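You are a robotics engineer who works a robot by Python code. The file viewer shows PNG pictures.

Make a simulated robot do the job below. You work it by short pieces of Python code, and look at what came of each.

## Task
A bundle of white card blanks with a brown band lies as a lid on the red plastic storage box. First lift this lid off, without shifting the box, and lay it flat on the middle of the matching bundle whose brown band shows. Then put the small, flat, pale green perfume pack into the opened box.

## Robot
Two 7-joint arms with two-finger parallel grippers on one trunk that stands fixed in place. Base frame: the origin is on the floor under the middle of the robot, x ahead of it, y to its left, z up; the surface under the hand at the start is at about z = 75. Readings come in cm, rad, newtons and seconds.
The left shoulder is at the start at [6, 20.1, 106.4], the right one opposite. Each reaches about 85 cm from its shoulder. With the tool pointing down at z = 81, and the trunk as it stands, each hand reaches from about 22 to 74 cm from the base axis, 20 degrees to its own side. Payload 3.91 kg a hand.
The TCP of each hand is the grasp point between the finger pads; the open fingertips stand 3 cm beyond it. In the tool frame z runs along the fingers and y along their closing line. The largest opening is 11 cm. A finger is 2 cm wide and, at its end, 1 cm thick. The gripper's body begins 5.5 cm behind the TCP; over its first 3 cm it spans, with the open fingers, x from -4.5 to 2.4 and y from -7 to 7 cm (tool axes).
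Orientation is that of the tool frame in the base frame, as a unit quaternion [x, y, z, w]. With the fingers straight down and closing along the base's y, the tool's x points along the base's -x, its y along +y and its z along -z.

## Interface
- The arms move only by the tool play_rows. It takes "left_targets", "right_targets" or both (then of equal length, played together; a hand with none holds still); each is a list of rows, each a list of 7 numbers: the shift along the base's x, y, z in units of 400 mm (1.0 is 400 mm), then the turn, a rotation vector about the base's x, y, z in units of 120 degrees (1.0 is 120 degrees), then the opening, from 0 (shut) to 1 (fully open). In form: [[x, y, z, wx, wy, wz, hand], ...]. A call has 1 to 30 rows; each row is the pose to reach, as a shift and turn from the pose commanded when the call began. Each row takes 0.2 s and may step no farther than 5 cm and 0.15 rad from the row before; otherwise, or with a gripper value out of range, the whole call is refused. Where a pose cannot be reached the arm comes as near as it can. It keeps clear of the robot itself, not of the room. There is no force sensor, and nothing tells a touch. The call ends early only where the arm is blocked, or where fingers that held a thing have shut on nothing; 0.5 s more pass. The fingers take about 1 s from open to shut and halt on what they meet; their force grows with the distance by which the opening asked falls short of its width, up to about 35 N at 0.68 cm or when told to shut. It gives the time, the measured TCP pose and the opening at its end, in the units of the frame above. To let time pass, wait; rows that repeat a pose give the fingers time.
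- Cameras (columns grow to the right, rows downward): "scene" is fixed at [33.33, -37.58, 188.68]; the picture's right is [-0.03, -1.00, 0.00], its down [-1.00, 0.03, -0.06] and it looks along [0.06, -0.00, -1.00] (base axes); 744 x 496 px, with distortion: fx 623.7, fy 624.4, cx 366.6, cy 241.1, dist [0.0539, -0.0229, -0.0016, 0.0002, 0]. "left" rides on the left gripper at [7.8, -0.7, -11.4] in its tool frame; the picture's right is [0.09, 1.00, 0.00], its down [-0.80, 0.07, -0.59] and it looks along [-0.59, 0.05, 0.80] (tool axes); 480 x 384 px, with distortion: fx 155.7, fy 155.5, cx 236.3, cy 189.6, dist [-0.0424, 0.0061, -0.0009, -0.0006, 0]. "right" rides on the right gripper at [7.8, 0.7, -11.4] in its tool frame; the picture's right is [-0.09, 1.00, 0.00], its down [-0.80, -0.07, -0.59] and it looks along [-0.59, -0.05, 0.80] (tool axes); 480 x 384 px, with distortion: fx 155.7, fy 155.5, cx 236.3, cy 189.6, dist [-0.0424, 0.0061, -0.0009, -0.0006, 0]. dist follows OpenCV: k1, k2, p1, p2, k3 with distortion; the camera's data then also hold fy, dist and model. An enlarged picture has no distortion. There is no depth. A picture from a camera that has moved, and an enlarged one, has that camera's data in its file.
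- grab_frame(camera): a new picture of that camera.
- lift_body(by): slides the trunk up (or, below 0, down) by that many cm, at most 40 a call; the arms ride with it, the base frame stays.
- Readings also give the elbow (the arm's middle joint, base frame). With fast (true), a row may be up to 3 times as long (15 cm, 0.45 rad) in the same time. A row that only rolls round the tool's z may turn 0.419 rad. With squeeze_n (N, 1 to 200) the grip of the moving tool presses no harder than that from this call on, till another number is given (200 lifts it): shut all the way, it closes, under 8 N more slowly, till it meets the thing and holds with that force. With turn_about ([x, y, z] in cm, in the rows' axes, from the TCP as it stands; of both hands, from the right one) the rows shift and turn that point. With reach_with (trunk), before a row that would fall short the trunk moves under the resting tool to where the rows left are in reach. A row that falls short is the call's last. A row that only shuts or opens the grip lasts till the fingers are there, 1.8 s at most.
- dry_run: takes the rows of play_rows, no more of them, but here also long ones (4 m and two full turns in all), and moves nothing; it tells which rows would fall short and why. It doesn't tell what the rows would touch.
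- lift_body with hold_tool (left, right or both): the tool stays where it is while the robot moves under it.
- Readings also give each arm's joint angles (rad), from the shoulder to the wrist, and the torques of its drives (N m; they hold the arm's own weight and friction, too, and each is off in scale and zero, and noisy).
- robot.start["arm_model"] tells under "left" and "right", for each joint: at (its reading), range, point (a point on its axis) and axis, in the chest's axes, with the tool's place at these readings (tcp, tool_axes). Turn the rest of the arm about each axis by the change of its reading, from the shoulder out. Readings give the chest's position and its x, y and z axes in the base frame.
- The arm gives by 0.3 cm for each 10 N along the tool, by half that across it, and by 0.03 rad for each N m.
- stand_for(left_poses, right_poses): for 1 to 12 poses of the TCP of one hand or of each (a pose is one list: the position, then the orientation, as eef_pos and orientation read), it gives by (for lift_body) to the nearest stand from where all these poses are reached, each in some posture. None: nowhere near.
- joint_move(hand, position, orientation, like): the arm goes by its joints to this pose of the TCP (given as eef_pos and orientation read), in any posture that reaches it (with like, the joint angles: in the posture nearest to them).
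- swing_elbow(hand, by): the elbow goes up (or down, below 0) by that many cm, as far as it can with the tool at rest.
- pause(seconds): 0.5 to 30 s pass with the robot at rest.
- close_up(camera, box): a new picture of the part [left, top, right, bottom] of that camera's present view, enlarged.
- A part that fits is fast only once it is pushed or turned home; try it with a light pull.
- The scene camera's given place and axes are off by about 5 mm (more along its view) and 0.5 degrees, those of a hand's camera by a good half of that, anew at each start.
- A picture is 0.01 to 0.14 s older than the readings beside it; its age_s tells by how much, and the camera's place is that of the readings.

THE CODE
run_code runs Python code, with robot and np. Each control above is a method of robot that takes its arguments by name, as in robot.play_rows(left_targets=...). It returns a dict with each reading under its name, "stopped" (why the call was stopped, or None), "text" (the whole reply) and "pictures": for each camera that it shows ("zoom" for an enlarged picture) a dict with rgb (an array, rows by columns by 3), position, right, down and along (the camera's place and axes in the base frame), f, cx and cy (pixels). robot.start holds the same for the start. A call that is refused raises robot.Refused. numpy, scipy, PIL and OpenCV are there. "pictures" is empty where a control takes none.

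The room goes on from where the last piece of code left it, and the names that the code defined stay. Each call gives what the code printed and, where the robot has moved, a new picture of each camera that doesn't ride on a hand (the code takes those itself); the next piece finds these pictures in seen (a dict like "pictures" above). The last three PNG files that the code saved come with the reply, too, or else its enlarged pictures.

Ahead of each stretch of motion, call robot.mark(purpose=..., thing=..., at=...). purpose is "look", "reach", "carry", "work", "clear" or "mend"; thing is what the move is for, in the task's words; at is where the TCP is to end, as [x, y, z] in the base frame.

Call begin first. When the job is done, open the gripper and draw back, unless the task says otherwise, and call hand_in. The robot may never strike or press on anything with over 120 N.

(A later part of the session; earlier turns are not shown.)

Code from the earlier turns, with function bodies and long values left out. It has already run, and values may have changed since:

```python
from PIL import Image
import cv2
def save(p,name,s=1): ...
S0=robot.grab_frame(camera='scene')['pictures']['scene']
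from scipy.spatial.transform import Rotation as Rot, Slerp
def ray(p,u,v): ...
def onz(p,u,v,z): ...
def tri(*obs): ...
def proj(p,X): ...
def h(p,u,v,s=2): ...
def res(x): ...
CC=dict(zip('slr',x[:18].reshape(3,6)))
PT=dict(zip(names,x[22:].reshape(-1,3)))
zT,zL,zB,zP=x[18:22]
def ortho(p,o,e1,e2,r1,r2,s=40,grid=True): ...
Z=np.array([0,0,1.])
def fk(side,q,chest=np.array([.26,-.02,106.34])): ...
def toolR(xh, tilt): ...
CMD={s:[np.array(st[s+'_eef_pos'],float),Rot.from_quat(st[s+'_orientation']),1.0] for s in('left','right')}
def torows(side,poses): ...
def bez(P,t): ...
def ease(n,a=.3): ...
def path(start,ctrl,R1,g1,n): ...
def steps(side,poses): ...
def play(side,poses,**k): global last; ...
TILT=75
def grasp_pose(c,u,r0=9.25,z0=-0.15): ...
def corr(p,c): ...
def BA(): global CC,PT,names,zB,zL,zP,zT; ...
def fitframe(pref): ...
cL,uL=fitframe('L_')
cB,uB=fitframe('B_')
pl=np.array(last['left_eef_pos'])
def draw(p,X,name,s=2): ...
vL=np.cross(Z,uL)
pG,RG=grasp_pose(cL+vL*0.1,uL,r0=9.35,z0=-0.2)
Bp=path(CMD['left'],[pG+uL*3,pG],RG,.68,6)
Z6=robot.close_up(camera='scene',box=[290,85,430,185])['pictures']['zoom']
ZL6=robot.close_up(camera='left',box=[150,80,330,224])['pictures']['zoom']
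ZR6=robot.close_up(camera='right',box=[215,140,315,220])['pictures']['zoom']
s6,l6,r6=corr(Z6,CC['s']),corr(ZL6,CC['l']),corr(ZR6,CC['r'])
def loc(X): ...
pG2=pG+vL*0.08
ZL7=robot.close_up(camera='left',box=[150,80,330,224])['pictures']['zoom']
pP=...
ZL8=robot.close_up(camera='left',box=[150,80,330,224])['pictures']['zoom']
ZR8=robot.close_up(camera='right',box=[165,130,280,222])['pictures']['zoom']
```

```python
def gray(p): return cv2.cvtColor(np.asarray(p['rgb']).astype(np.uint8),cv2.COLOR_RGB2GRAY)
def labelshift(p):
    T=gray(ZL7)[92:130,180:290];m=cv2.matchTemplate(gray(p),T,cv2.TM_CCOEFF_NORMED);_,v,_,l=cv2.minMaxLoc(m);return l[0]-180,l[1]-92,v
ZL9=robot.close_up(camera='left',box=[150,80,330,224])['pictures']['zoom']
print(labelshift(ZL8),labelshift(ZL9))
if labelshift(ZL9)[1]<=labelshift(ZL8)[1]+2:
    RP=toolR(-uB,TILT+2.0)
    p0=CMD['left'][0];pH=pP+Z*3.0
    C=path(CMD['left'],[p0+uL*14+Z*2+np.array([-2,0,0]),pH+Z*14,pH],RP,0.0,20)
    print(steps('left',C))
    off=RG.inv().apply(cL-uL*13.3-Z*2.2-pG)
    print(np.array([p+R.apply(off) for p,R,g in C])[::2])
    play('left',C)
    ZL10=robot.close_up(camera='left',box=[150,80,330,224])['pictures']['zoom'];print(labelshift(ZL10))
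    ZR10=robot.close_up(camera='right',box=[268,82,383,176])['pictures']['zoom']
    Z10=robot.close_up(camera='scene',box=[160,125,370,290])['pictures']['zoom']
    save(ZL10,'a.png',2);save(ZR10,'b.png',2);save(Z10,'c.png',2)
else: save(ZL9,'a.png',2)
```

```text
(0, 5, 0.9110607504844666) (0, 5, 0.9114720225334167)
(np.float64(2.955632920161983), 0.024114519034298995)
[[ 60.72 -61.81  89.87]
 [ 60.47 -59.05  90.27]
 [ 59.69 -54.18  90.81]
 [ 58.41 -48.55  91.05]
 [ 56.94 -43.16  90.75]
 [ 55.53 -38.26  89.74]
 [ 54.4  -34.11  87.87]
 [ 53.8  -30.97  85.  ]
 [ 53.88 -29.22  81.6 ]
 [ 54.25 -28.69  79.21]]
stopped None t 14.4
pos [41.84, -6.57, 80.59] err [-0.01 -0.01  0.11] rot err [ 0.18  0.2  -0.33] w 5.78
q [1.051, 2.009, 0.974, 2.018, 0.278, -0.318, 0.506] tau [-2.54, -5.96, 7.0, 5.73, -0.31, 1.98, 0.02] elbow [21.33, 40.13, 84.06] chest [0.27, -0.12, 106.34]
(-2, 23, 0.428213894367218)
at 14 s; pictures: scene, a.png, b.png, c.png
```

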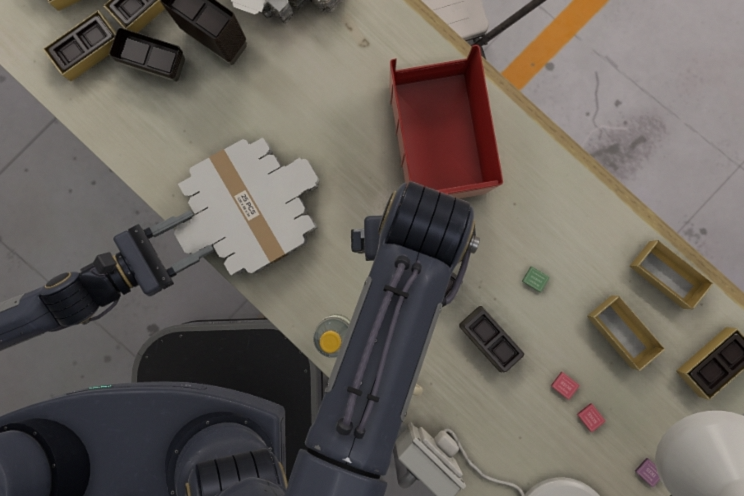

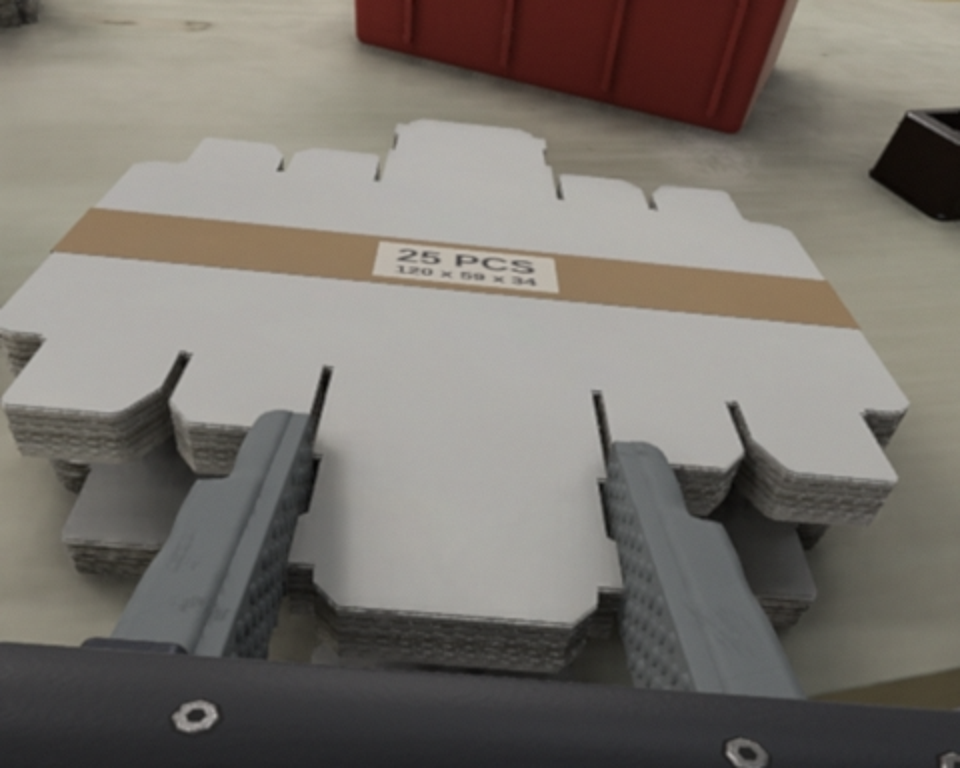

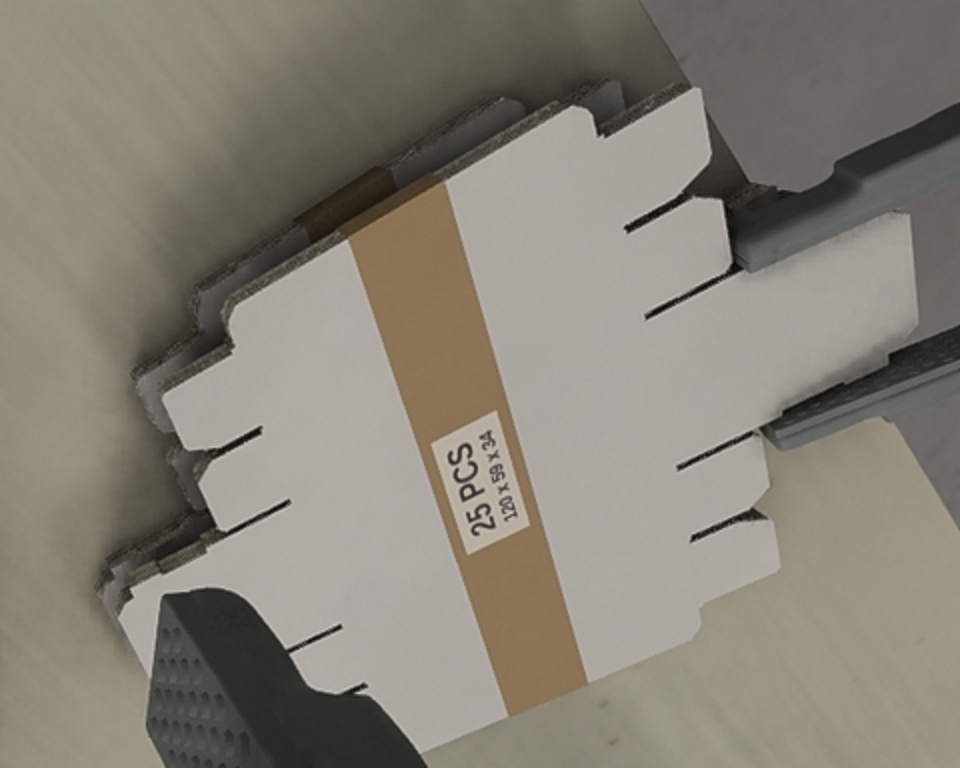

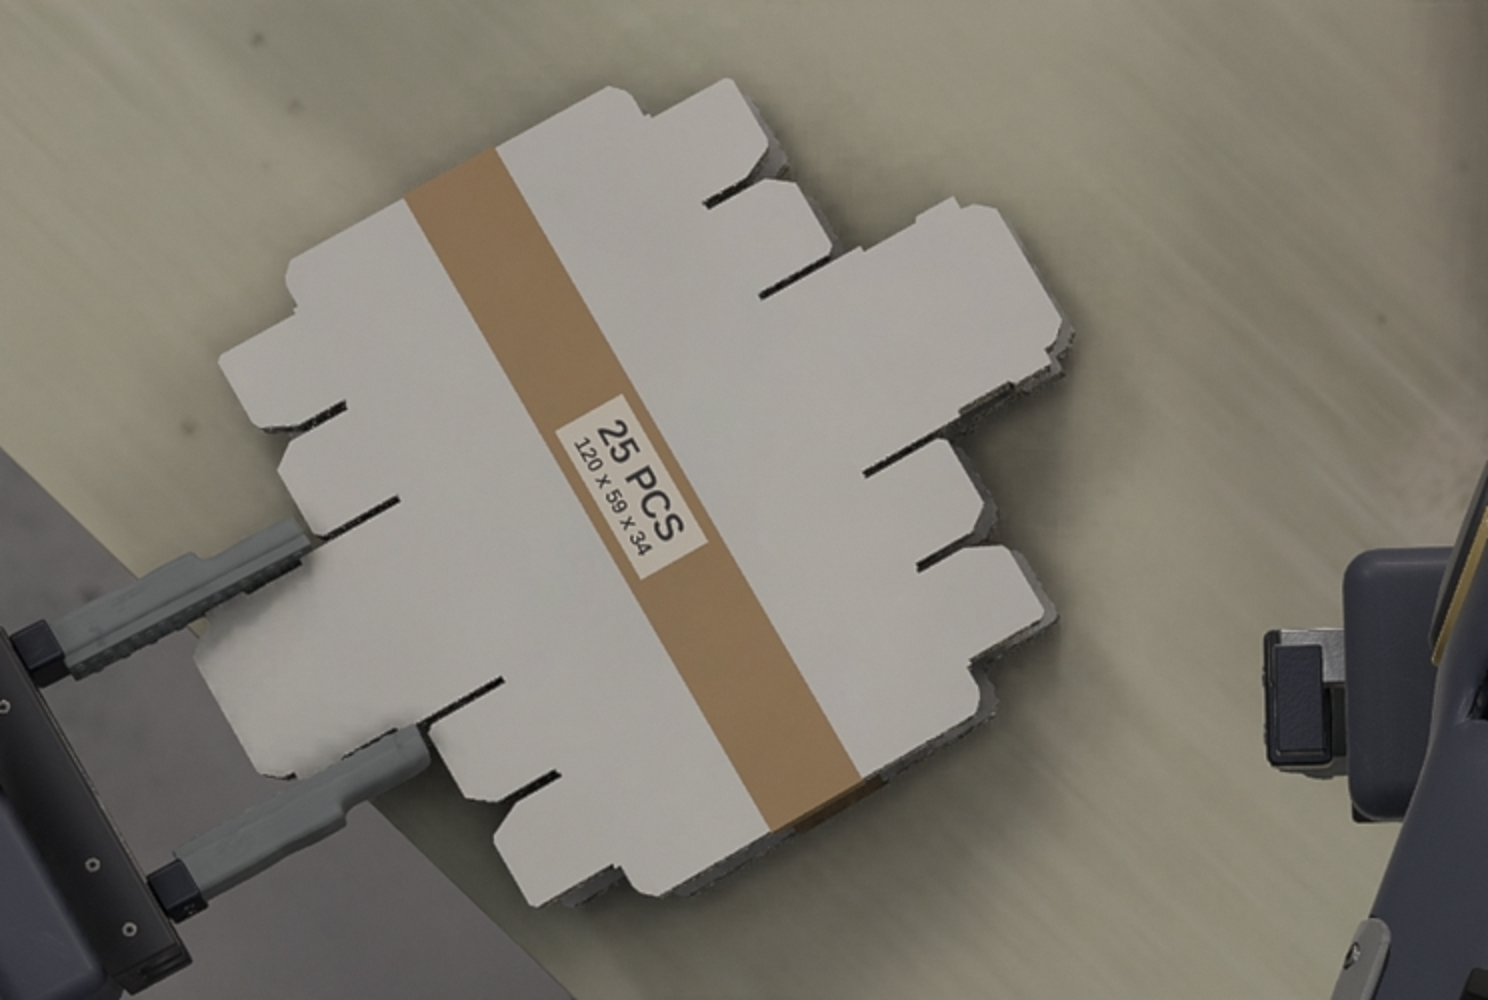

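```python
s,r=corr(Z10,CC['s']),corr(ZR10,CC['r'])
D=[]
for n,a,c in [('nl1',(559,774),(625,230)),('nl2',(503,680),(646,317)),('fl2',(399,498),(678,468)),('fl1',(346,405),(691,540)),('nr1',(918,568),(262,430)),('nr2',(864,473),(290,502)),('fr2',(760,296),(341,627)),('fr1',(705,205),(366,686))]:
    X,e=tri(h(s,*a),h(r,*c));D.append(X-PT['B_'+n]);print(n,D[-1],e)
dm=np.mean(D,0);print(dm)
pD=CMD['left'][0]+np.array([-np.clip(dm[0],-.3,.3),-np.clip(dm[1],-.3,.3),-3.0])
play('left',path(CMD['left'],[pD],RP,0.0,7))
ZL11=robot.close_up(camera='left',box=[150,80,330,224])['pictures']['zoom'];print(labelshift(ZL11))
ZR11=robot.close_up(camera='right',box=[268,82,383,176])['pictures']['zoom']
Z11=robot.close_up(camera='scene',box=[160,125,370,290])['pictures']['zoom']
save(ZL11,'a.png',2);save(ZR11,'b.png',2);save(Z11,'c.png',1)
```

```text
nl1 [-0.03  0.12  3.79] [0.01 0.01]
nl2 [-0.05  0.11  3.83] [0. 0.]
fl2 [-0.02  0.06  3.81] [0.02 0.02]
fl1 [-0.01  0.03  3.83] [0.01 0.01]
nr1 [-0.16  0.15  2.97] [0.01 0.01]
nr2 [-0.09  0.17  2.8 ] [0.02 0.02]
fr2 [-0.1   0.13  2.85] [0.01 0.01]
fr1 [-0.14  0.08  2.92] [0.01 0.01]
[-0.07  0.11  3.35]
stopped None t 16.0
pos [41.75, -6.63, 77.98] err [-0.17  0.04  0.5 ] rot err [-1.34 -0.55  0.16] w 5.78
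q [1.105, 2.072, 0.927, 1.943, 0.222, -0.222, 0.476] tau [-2.13, -6.87, 1.59, 1.28, 0.15, -0.69, -0.13] elbow [18.87, 39.52, 82.15] chest [0.19, 0.1, 106.44]
(-1, 15, 0.6959042549133301)
at 16 s; pictures: scene, a.png, b.png, c.png
```

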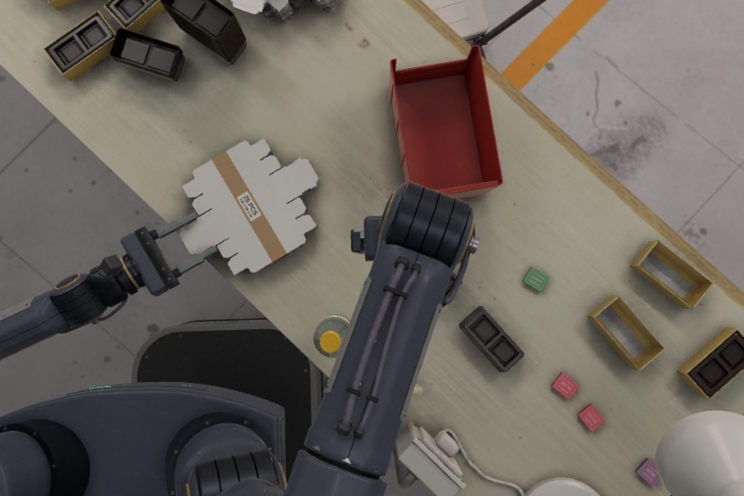

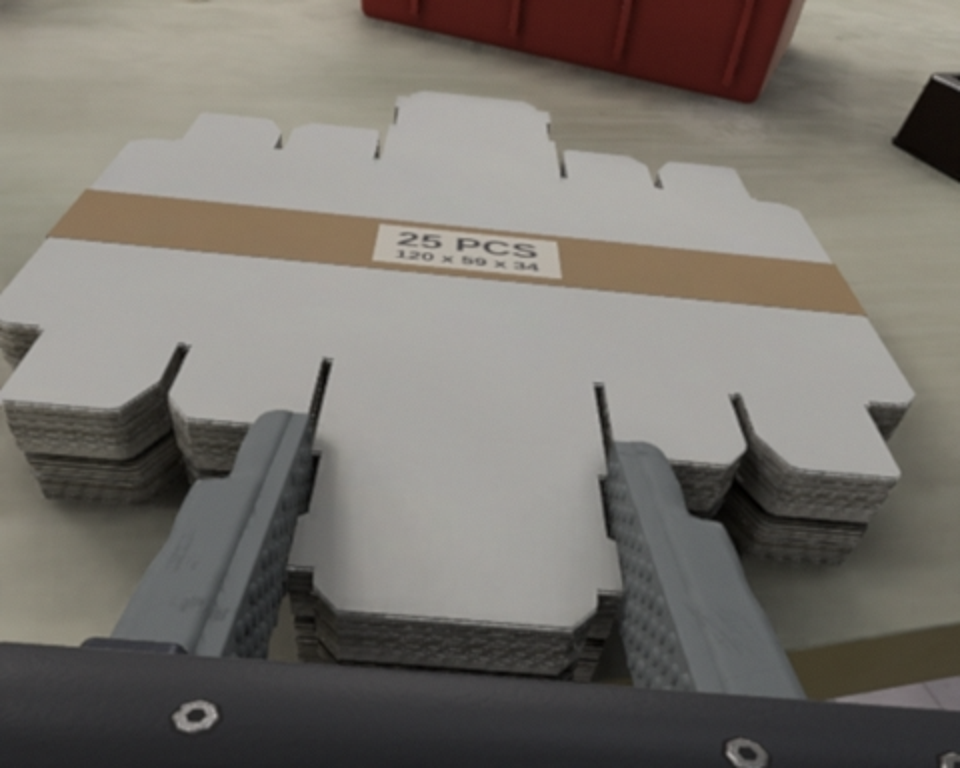

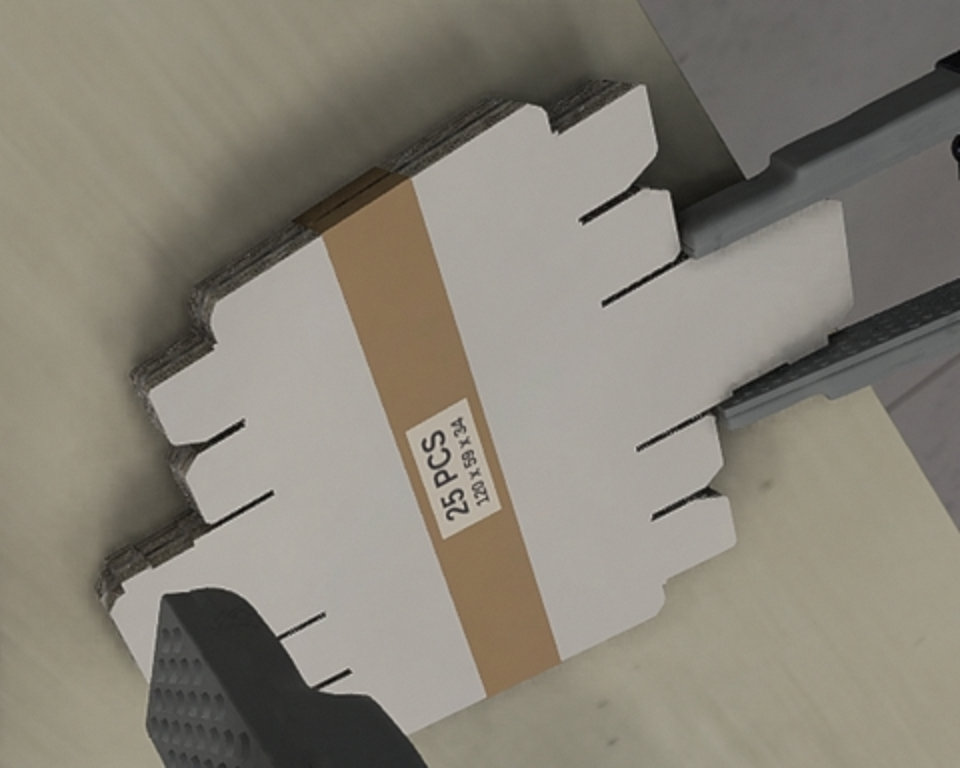

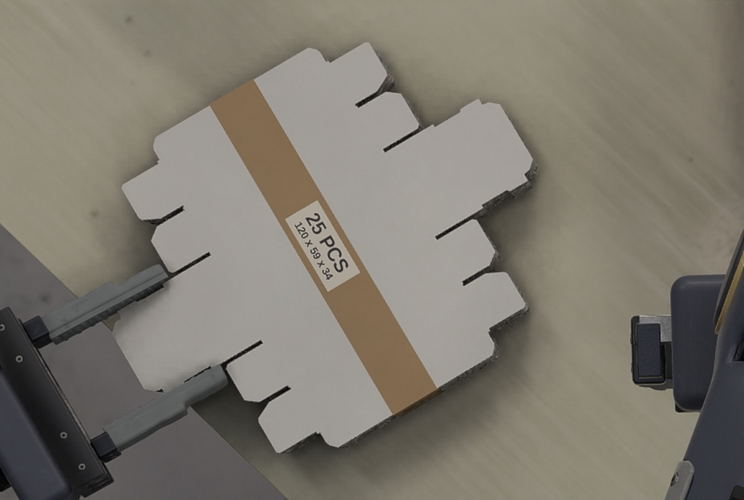

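```python
pC=pD+uB*8+Z*10
O=[(pD+Z*0.15,RP,.62),(pD+Z*0.3,RP,.72),(pD+Z*0.45,RP,.78)]
W=path(O[-1],[pD+uB*4+Z*3,pC],RP,1.0,7)
d=robot.dry_run(left_targets=torows('left',O+W));print(d['text'])
if 'every row' in d['text']:
    robot.mark(purpose='clear',thing='lid bundle',at=[float(v) for v in pC])
    play('left',[(pD,RP,.75)])
    if last['left_width']>7.5: play('left',path(CMD['left'],[pD+uB*3+Z*4,pC],RP,1.0,7))
Z12=robot.close_up(camera='scene',box=[345,35,545,215])['pictures']['zoom']
ZR12=robot.close_up(camera='right',box=[165,130,280,222])['pictures']['zoom']
L12=robot.close_up(camera='left',box=[140,60,340,220])['pictures']['zoom']
save(Z12,'a.png',2);save(ZR12,'b.png',2);save(L12,'c.png',2)
```

```text
every row is in reach
stopped None t 17.2
pos [41.91, -6.8, 77.43] err [-0.01 -0.13 -0.05] rot err [0.05 0.05 0.17] w 8.27
q [1.089, 2.063, 0.927, 1.944, 0.23, -0.25, 0.48] tau [-1.93, -6.61, 5.07, 4.56, -0.03, 0.9, 0.05] elbow [19.84, 39.45, 82.4] chest [0.23, 0.07, 106.42]
stopped None t 19.1
pos [37.9, 0.24, 87.46] err [-0.12 -0.07 -0.02] rot err [0.4  0.29 0.36] w 10.78
q [1.199, 1.752, 1.019, 2.314, 0.377, -0.36, 0.576] tau [-1.2, -7.64, 4.96, 3.11, -0.13, 0.94, -0.03] elbow [18.37, 46.59, 89.95] chest [0.22, 0.1, 106.42]
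at 19 s; pictures: scene, a.png, b.png, c.png
```

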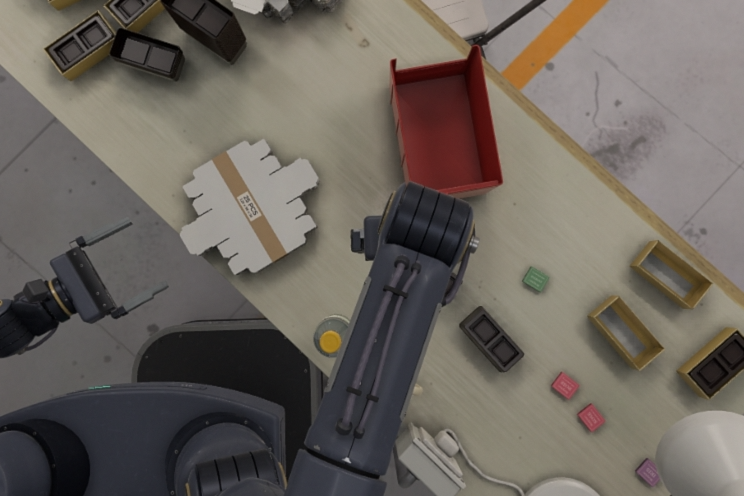

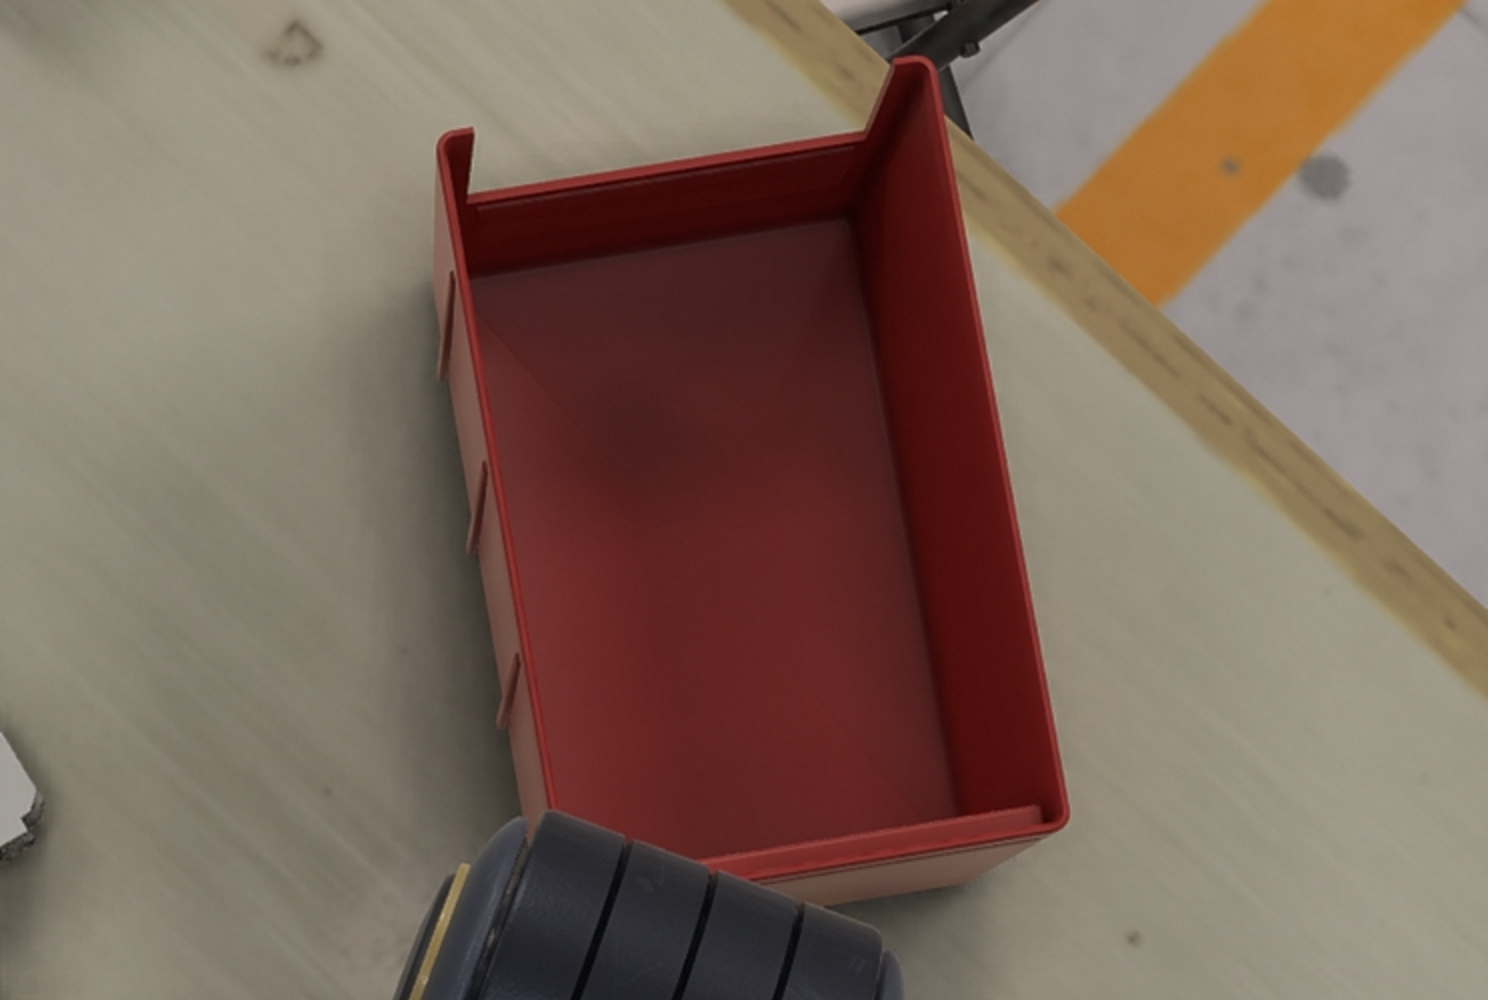

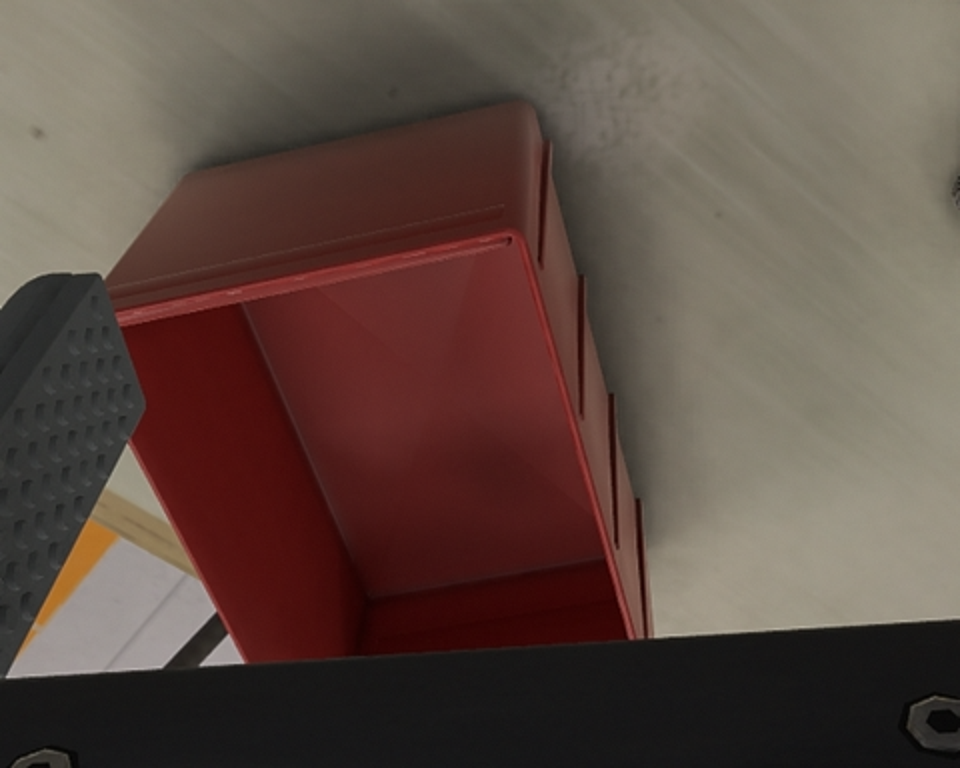

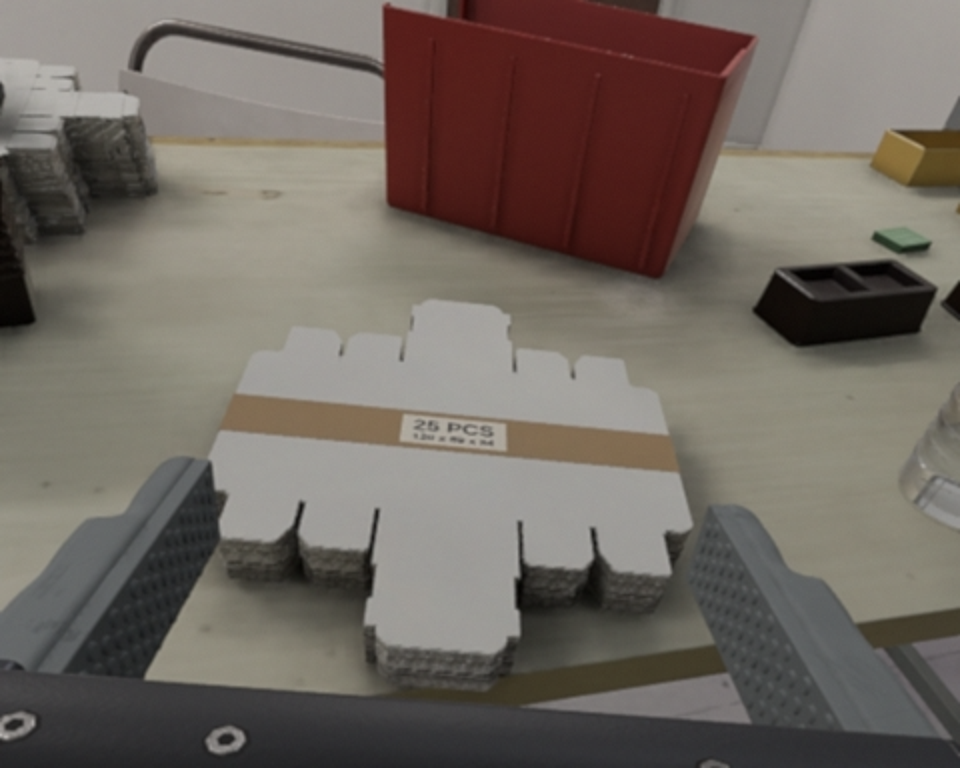

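```python
s,r,l=corr(Z12,CC['s']),corr(ZR12,CC['r']),corr(L12,CC['l'])
print('floor far right',tri(h(s,851,217),h(r,369,600)))
print('top nr',tri(h(s,1066,826),h(l,755,38)),'top fl',tri(h(s,440,134),h(l,386,7)),'top nl',tri(h(r,520,232),h(l,722,79)))
zr=87.28
fl,fr,nr=[onz(*h(s,*uv),zr) for uv in((436,132),(932,53),(1072,829))]
cBox=(fl+nr)/2;aBox=(fr-nr)/np.linalg.norm(fr-nr);print(cBox,np.linalg.norm(fr-nr),np.linalg.norm(fr-fl),np.degrees(np.arctan2(aBox[1],aBox[0])))
P4=np.array([PT['P_'+k] for k in('fl','nl','nr','fr')]);cP=P4.mean(0);e=(P4[0]+P4[1]-P4[2]-P4[3])/2
print(cP,np.linalg.norm(e),np.degrees(np.arctan2(e[1],e[0])),np.linalg.norm(P4[0]-P4[1]))
G=robot.close_up(camera='scene',box=[0,215,180,365])['pictures']['zoom']
pl=np.array(last['left_eef_pos']);Ml=Rot.from_quat(last['left_orientation']).as_matrix()
Image.fromarray(ortho(corr(G,CC['s']),pl,Ml[:,2],Ml[:,1],(-22,5),(-10,10))).save('a.png')
La=robot.grab_frame(camera='left')['pictures']['left'];save(La,'b.png',2)
save(robot.close_up(camera='scene',box=[380,220,744,496])['pictures']['zoom'],'c.png',2)
print(last['right_eef_pos'],last['right_orientation'],last['right_joint angles'])
```

```text
floor far right (array([ 71.17, -56.8 ,  75.12]), array([0.04, 0.04]))
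top nr (array([ 48.92, -60.18,  87.19]), array([0.17, 0.17])) top fl (array([ 69.89, -42.68,  87.28]), array([0.1, 0.1])) top nl (array([ 46.94, -45.69,  87.14]), array([0.16, 0.16]))
[ 59.35 -51.44  87.28] 23.53286587352557 14.916112327461176 7.468764883007978
[ 33.08 -68.13  75.32] 3.7610401657678603 56.70007988418468 3.097663639568464
[38.18, -42.83, 112.0] [0.0, 1.0, 0.001, 0.0] [-0.089, 0.103, -0.51, 1.522, -0.274, 1.395, -0.384]
at 19 s; pictures: a.png, b.png, c.png
```

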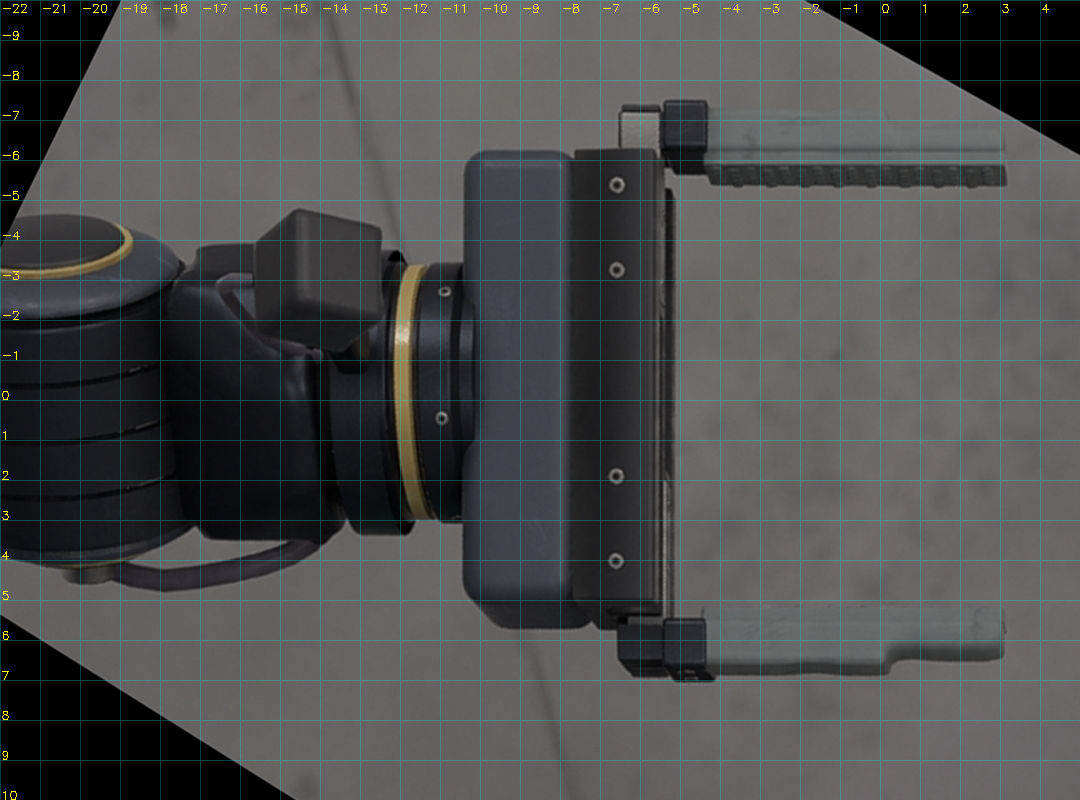

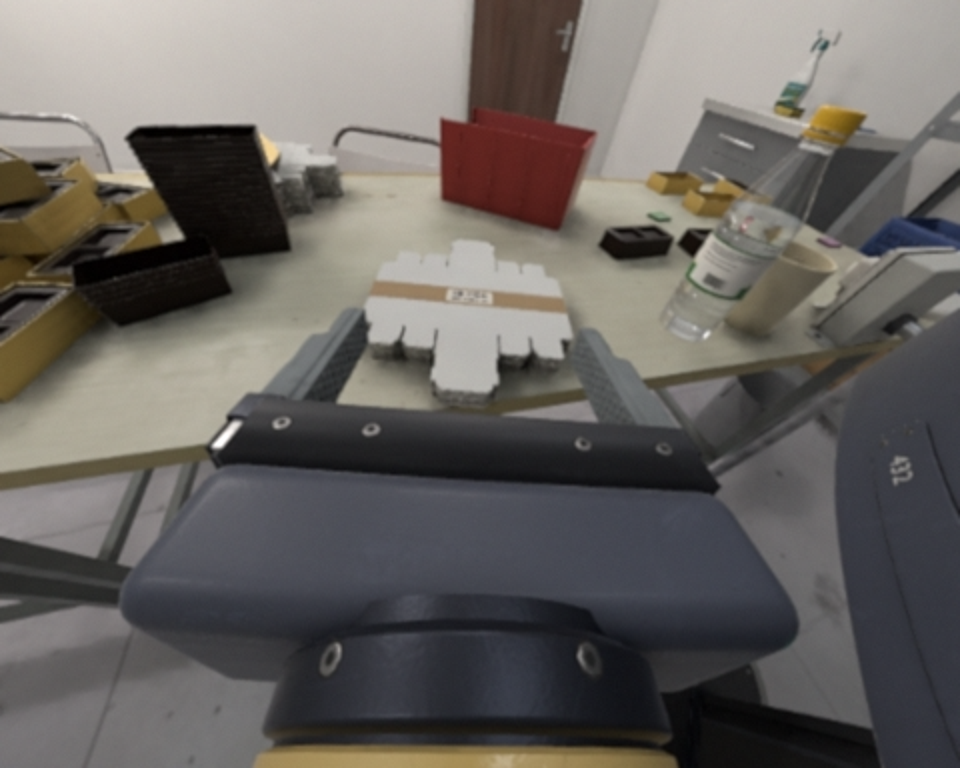

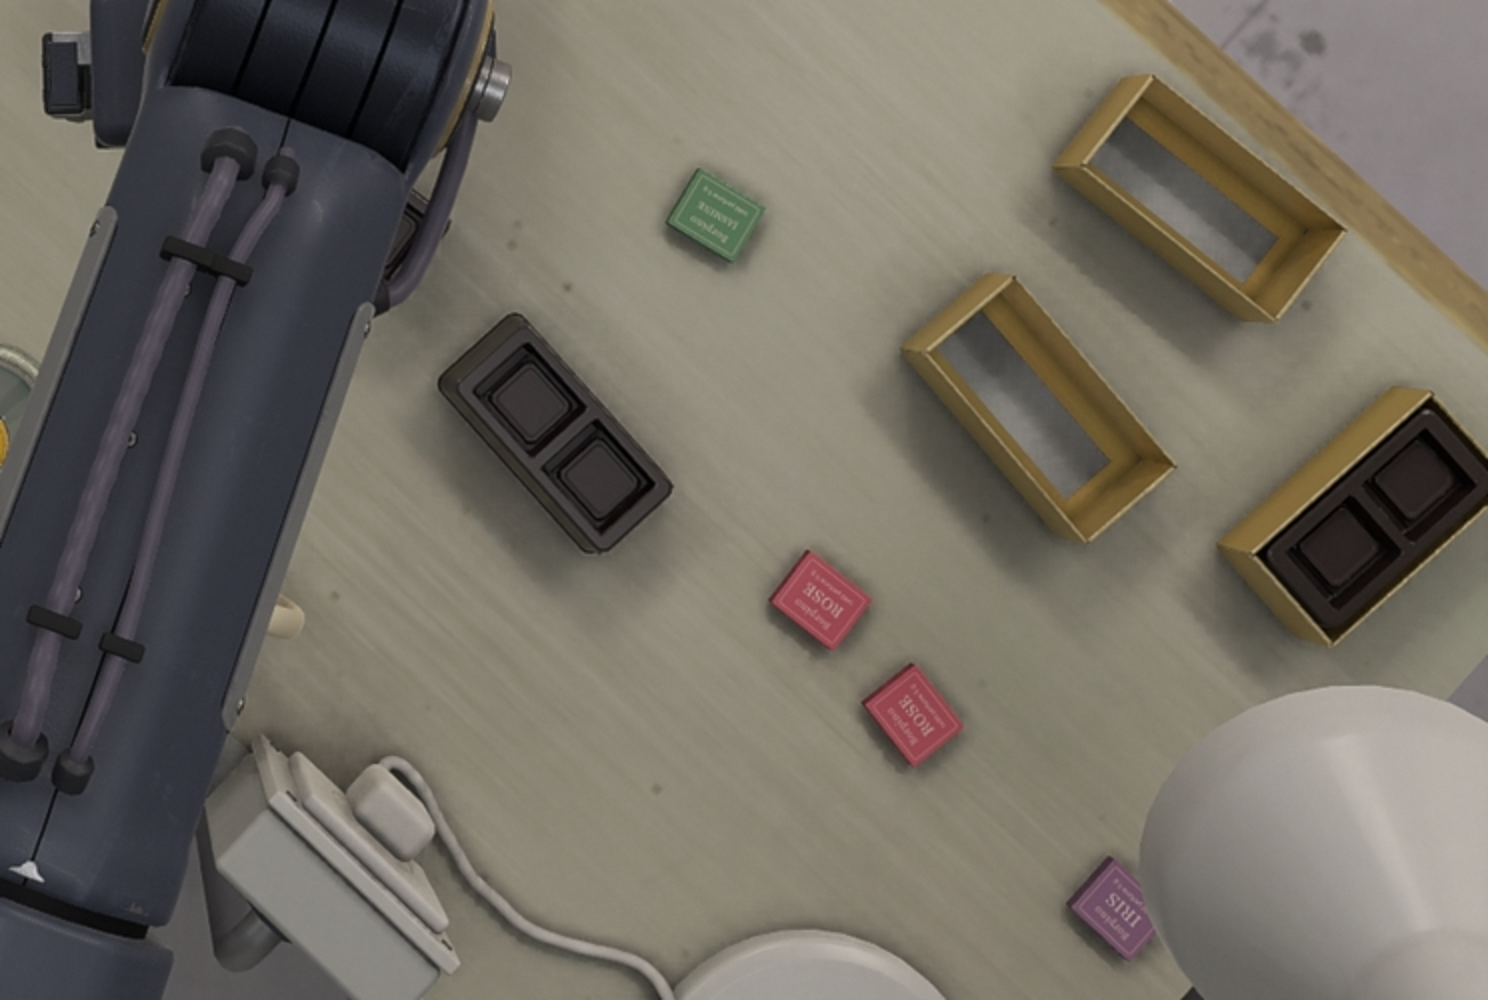

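```python
CMD['right']=[np.array([38.08,-42.86,112.0]),Rot.from_quat(last['right_orientation']),1.0]
def dirv(a): return np.array([np.cos(np.radians(a)),np.sin(np.radians(a)),0])
RK=toolR(dirv(146.7),0);pK=np.array([cP[0],cP[1],zT+3.25])
RD=toolR(dirv(97.5),0);pIn=cBox-aBox*1.2+dirv(97.5)*0.6;pIn[2]=pK[2]+0.5
A=path(CMD['right'],[pK+Z*22,pK+Z*4],RK,.6,15);print(steps('right',A))
seq=A[1::2]+[(pK,RK,.6)]+path((pK,RK,.6),[pK+Z*20,pIn+Z*24+np.array([-4,-3,0]),pIn+Z*15],RD,.6,12)+[(pIn+Z*k,RD,.6) for k in(10,5,0,10,18)]
d=robot.dry_run(right_targets=torows('right',seq));print(d['text'])
if 'every row' in d['text']:
    robot.mark(purpose='reach',thing='small flat pale green perfume pack',at=[float(v) for v in pK])
    play('right',A)
    ZR13=robot.close_up(camera='right',box=[165,110,305,222])['pictures']['zoom']
    ZL13=robot.close_up(camera='left',box=[290,70,370,134])['pictures']['zoom']
    R13=robot.grab_frame(camera='right')['pictures']['right']
    save(ZR13,'a.png',2);save(ZL13,'b.png',2);save(R13,'c.png',2)
```

```text
(np.float64(4.031977771306863), 0.049426764941780485)
every row is in reach
stopped None t 23.4
pos [33.05, -68.17, 82.11] err [-0.03 -0.04  0.22] rot err [0.1  0.33 0.31] w 6.56
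q [0.763, 0.859, -0.56, 1.117, 0.312, 0.946, -0.653] tau [-4.02, -19.26, -2.26, -4.94, -0.09, 0.04, -0.03] elbow [24.53, -44.17, 120.83] chest [0.1, -0.14, 106.41]
at 23 s; pictures: scene, a.png, b.png, c.png
```

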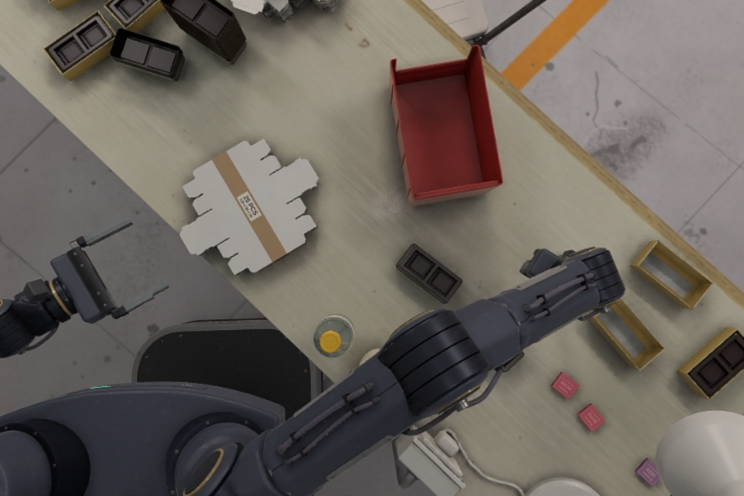

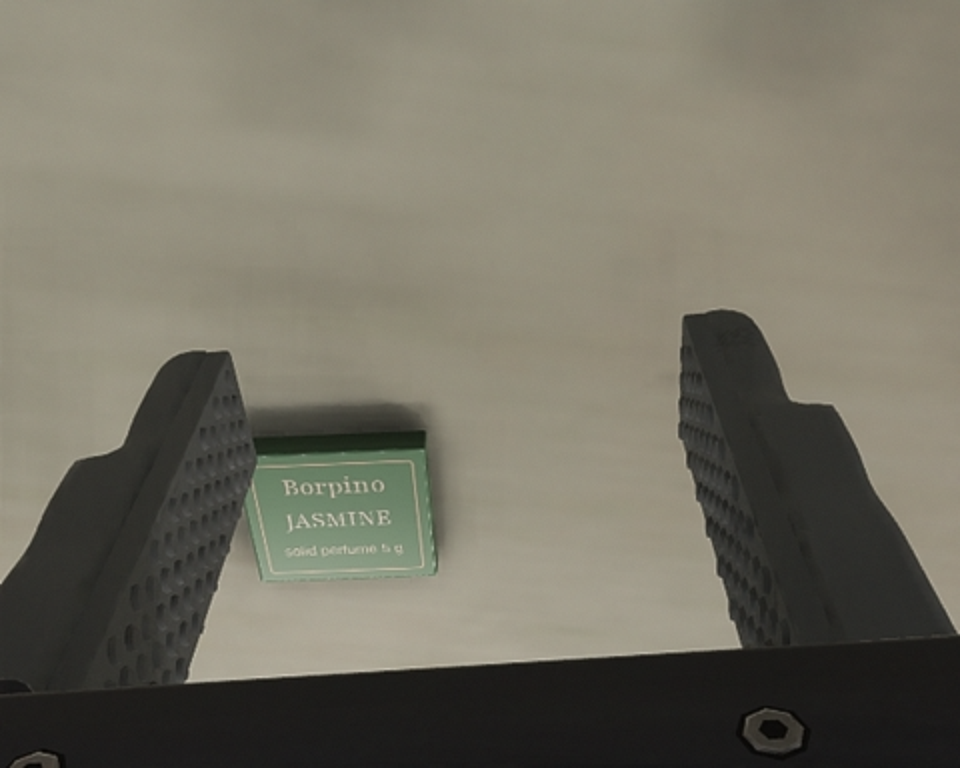

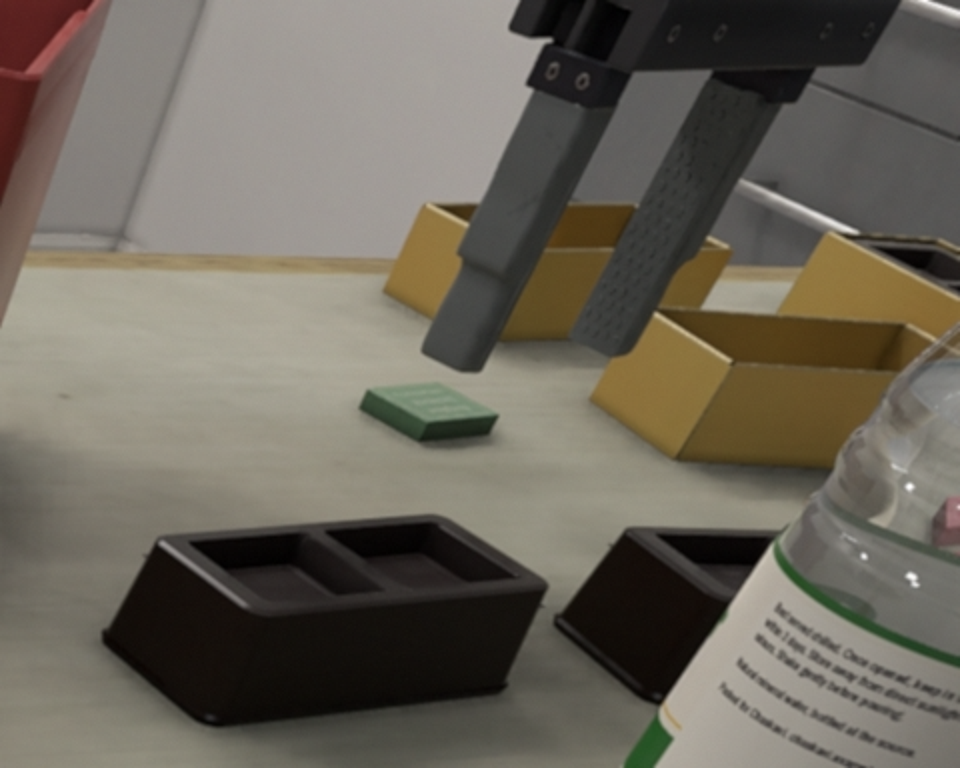

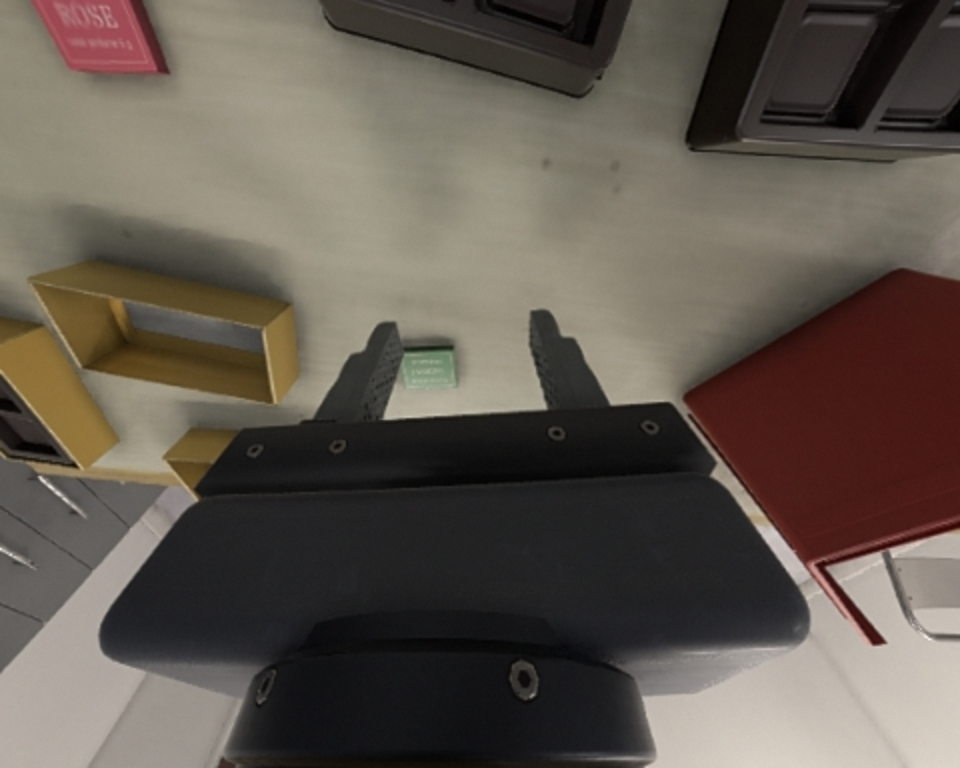

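```python
r,l=corr(ZR13,CC['r']),corr(ZL13,CC['l'])
print('pred r',proj(r,P4)*2,'pred l',proj(l,P4)*2)
print('spots',proj(corr(R13,CC['r']),[PT['T_a'],PT['T_b']])*2, proj(l,[PT['T_spot0']])*2)
print('L12 pred',proj(corr(L12,CC['l']),P4)*2)
N={}
for n,a,b in [('nl',(426,449),(427,422)),('fl',(438,575),(366,391)),('fr',(261,581),(440,383))]:
    N[n]=tri(h(r,*a),h(l,*b));print(n,N[n],PT['P_'+n],onz(*h(r,*a),zP))
print('nl bottom',tri(h(r,426,431),h(l,420,440)))
print('tipL',tri(h(r,683,316),h(l,483,369)),'tipR',tri(h(r,229,351),h(l,611,357)),tri(h(r,256,460),h(l,571,338)))
save(robot.close_up(camera='left',box=[310,92,340,116])['pictures']['zoom'],'a.png',2)
save(robot.close_up(camera='right',box=[185,160,245,208])['pictures']['zoom'],'b.png',2)
```

```text
pred r [[583.73 373.42]
 [579.05 212.04]
 [362.75 229.86]
 [387.47 389.  ]] pred l [[389.27 447.73]
 [455.16 483.83]
 [527.71 473.02]
 [460.82 437.68]]
spots [[543.8  167.95]
 [611.68 170.94]] [[ 58.47 395.51]]
L12 pred [[874.97 233.28]
 [902.48 248.3 ]
 [932.67 243.84]
 [904.74 229.13]]
nl (array([ 34.72, -70.77,  75.47]), array([0.03, 0.03])) [ 32.83 -65.7   75.32] [ 34.82 -70.85  75.32]
fl (array([ 37.29, -72.63,  75.41]), array([0.07, 0.07])) [ 35.41 -67.41  75.31] [ 37.41 -72.7   75.32]
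fr (array([ 35.03, -75.72,  75.47]), array([0.06, 0.06])) [ 33.35 -70.56  75.33] [ 35.16 -75.85  75.32]
nl bottom (array([ 34.66, -70.76,  74.87]), array([0.03, 0.03]))
tipL (array([ 33.81, -64.87,  78.99]), array([0.01, 0.01])) tipR (array([ 30.16, -70.56,  78.85]), array([0.01, 0.01])) (array([ 31.68, -71.59,  78.87]), array([0.07, 0.07]))
at 23 s; pictures: a.png, b.png
```

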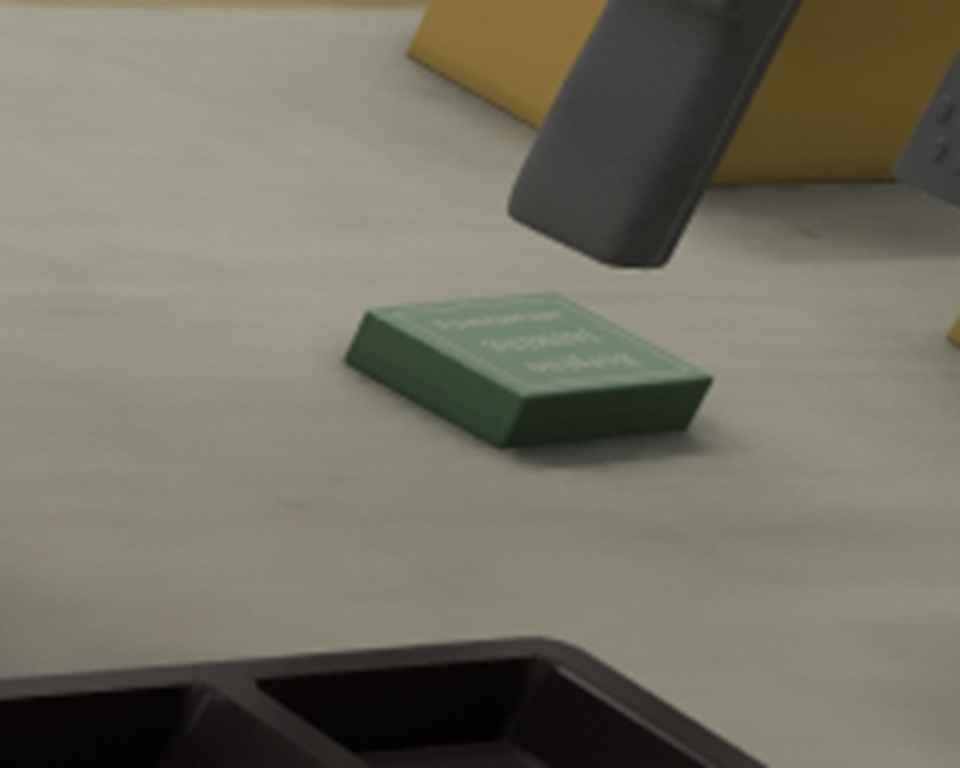

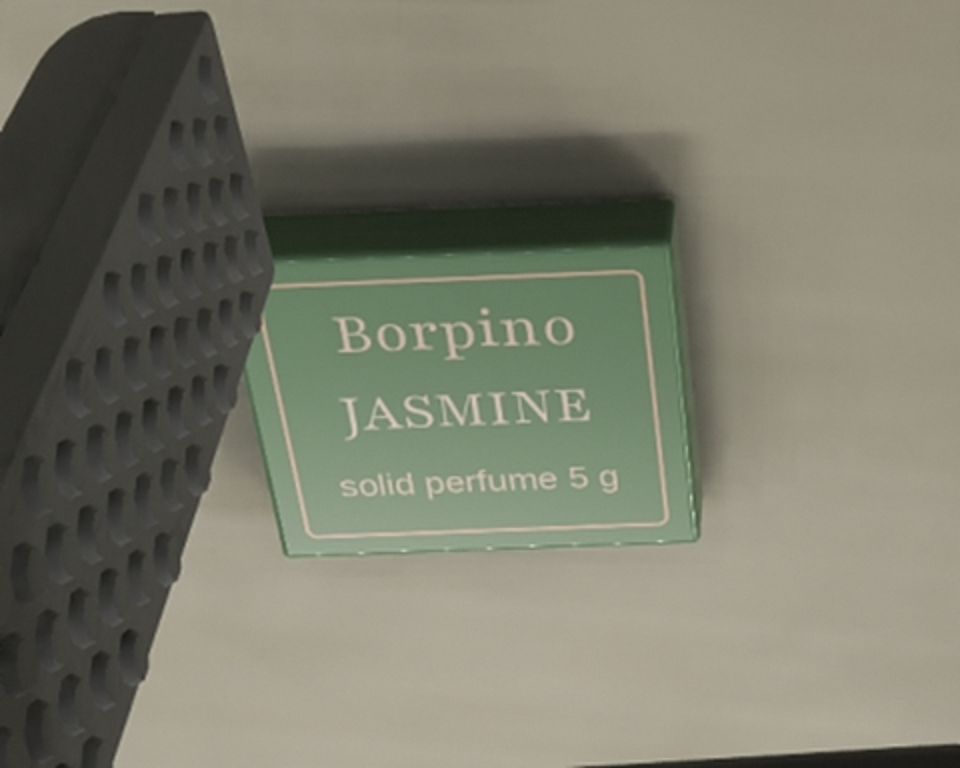

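```python
cP2=(N['nl'][0]+N['fr'][0])/2;e=N['fl'][0]-N['fr'][0];ang=np.degrees(np.arctan2(e[1],e[0]));print(cP2,ang)
Sc=corr(S0,CC['s']);print('gold',onz(Sc,590,316,zT),onz(Sc,596,316,zT+3.4),onz(Sc,618,295,zT+3.4),onz(Sc,631,265,zT))
ZR14=robot.close_up(camera='right',box=[165,110,305,222])['pictures']['zoom']
m=cv2.matchTemplate(gray(ZR14),gray(ZR13)[210:295,135:225],cv2.TM_CCOEFF_NORMED);_,v,_,lo=cv2.minMaxLoc(m);print(v,lo)
if abs(lo[0]-135)+abs(lo[1]-210)<4:
    CMD['right'][0]=np.array(last['right_eef_pos'],float)
    pK=np.array([cP2[0]-0.05,cP2[1]+0.03,82.11-3.95]);RK=toolR(dirv(ang+90),0)
    robot.mark(purpose='reach',thing='small flat pale green perfume pack',at=[float(v) for v in pK])
    play('right',path(CMD['right'],[pK+Z*4,pK+Z*3,pK],RK,.55,8))
    ZR15=robot.close_up(camera='right',box=[165,110,305,222])['pictures']['zoom']
    ZL15=robot.close_up(camera='left',box=[305,86,345,118])['pictures']['zoom']
    save(ZR15,'a.png',2);save(ZL15,'b.png',2)
else: save(ZR14,'a.png',2)
```

```text
[ 34.87 -73.24  75.47] 53.824460735381614
gold [ 26.13 -77.59  74.64] [ 26.31 -77.43  78.04] [ 29.85 -81.45  78.04] [ 35.07 -85.44  74.64]
0.9995995759963989 (135, 210)
stopped None t 25.3
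pos [34.69, -73.11, 77.98] err [-0.13  0.1  -0.18] rot err [0.07 0.22 0.07] w 6.27
q [0.89, 1.08, -0.534, 0.737, 0.344, 1.08, -0.569] tau [-3.56, -20.95, -2.07, -4.9, -0.11, -0.17, -0.01] elbow [24.88, -47.41, 113.8] chest [0.11, -0.15, 106.41]
at 25 s; pictures: scene, a.png, b.png
```

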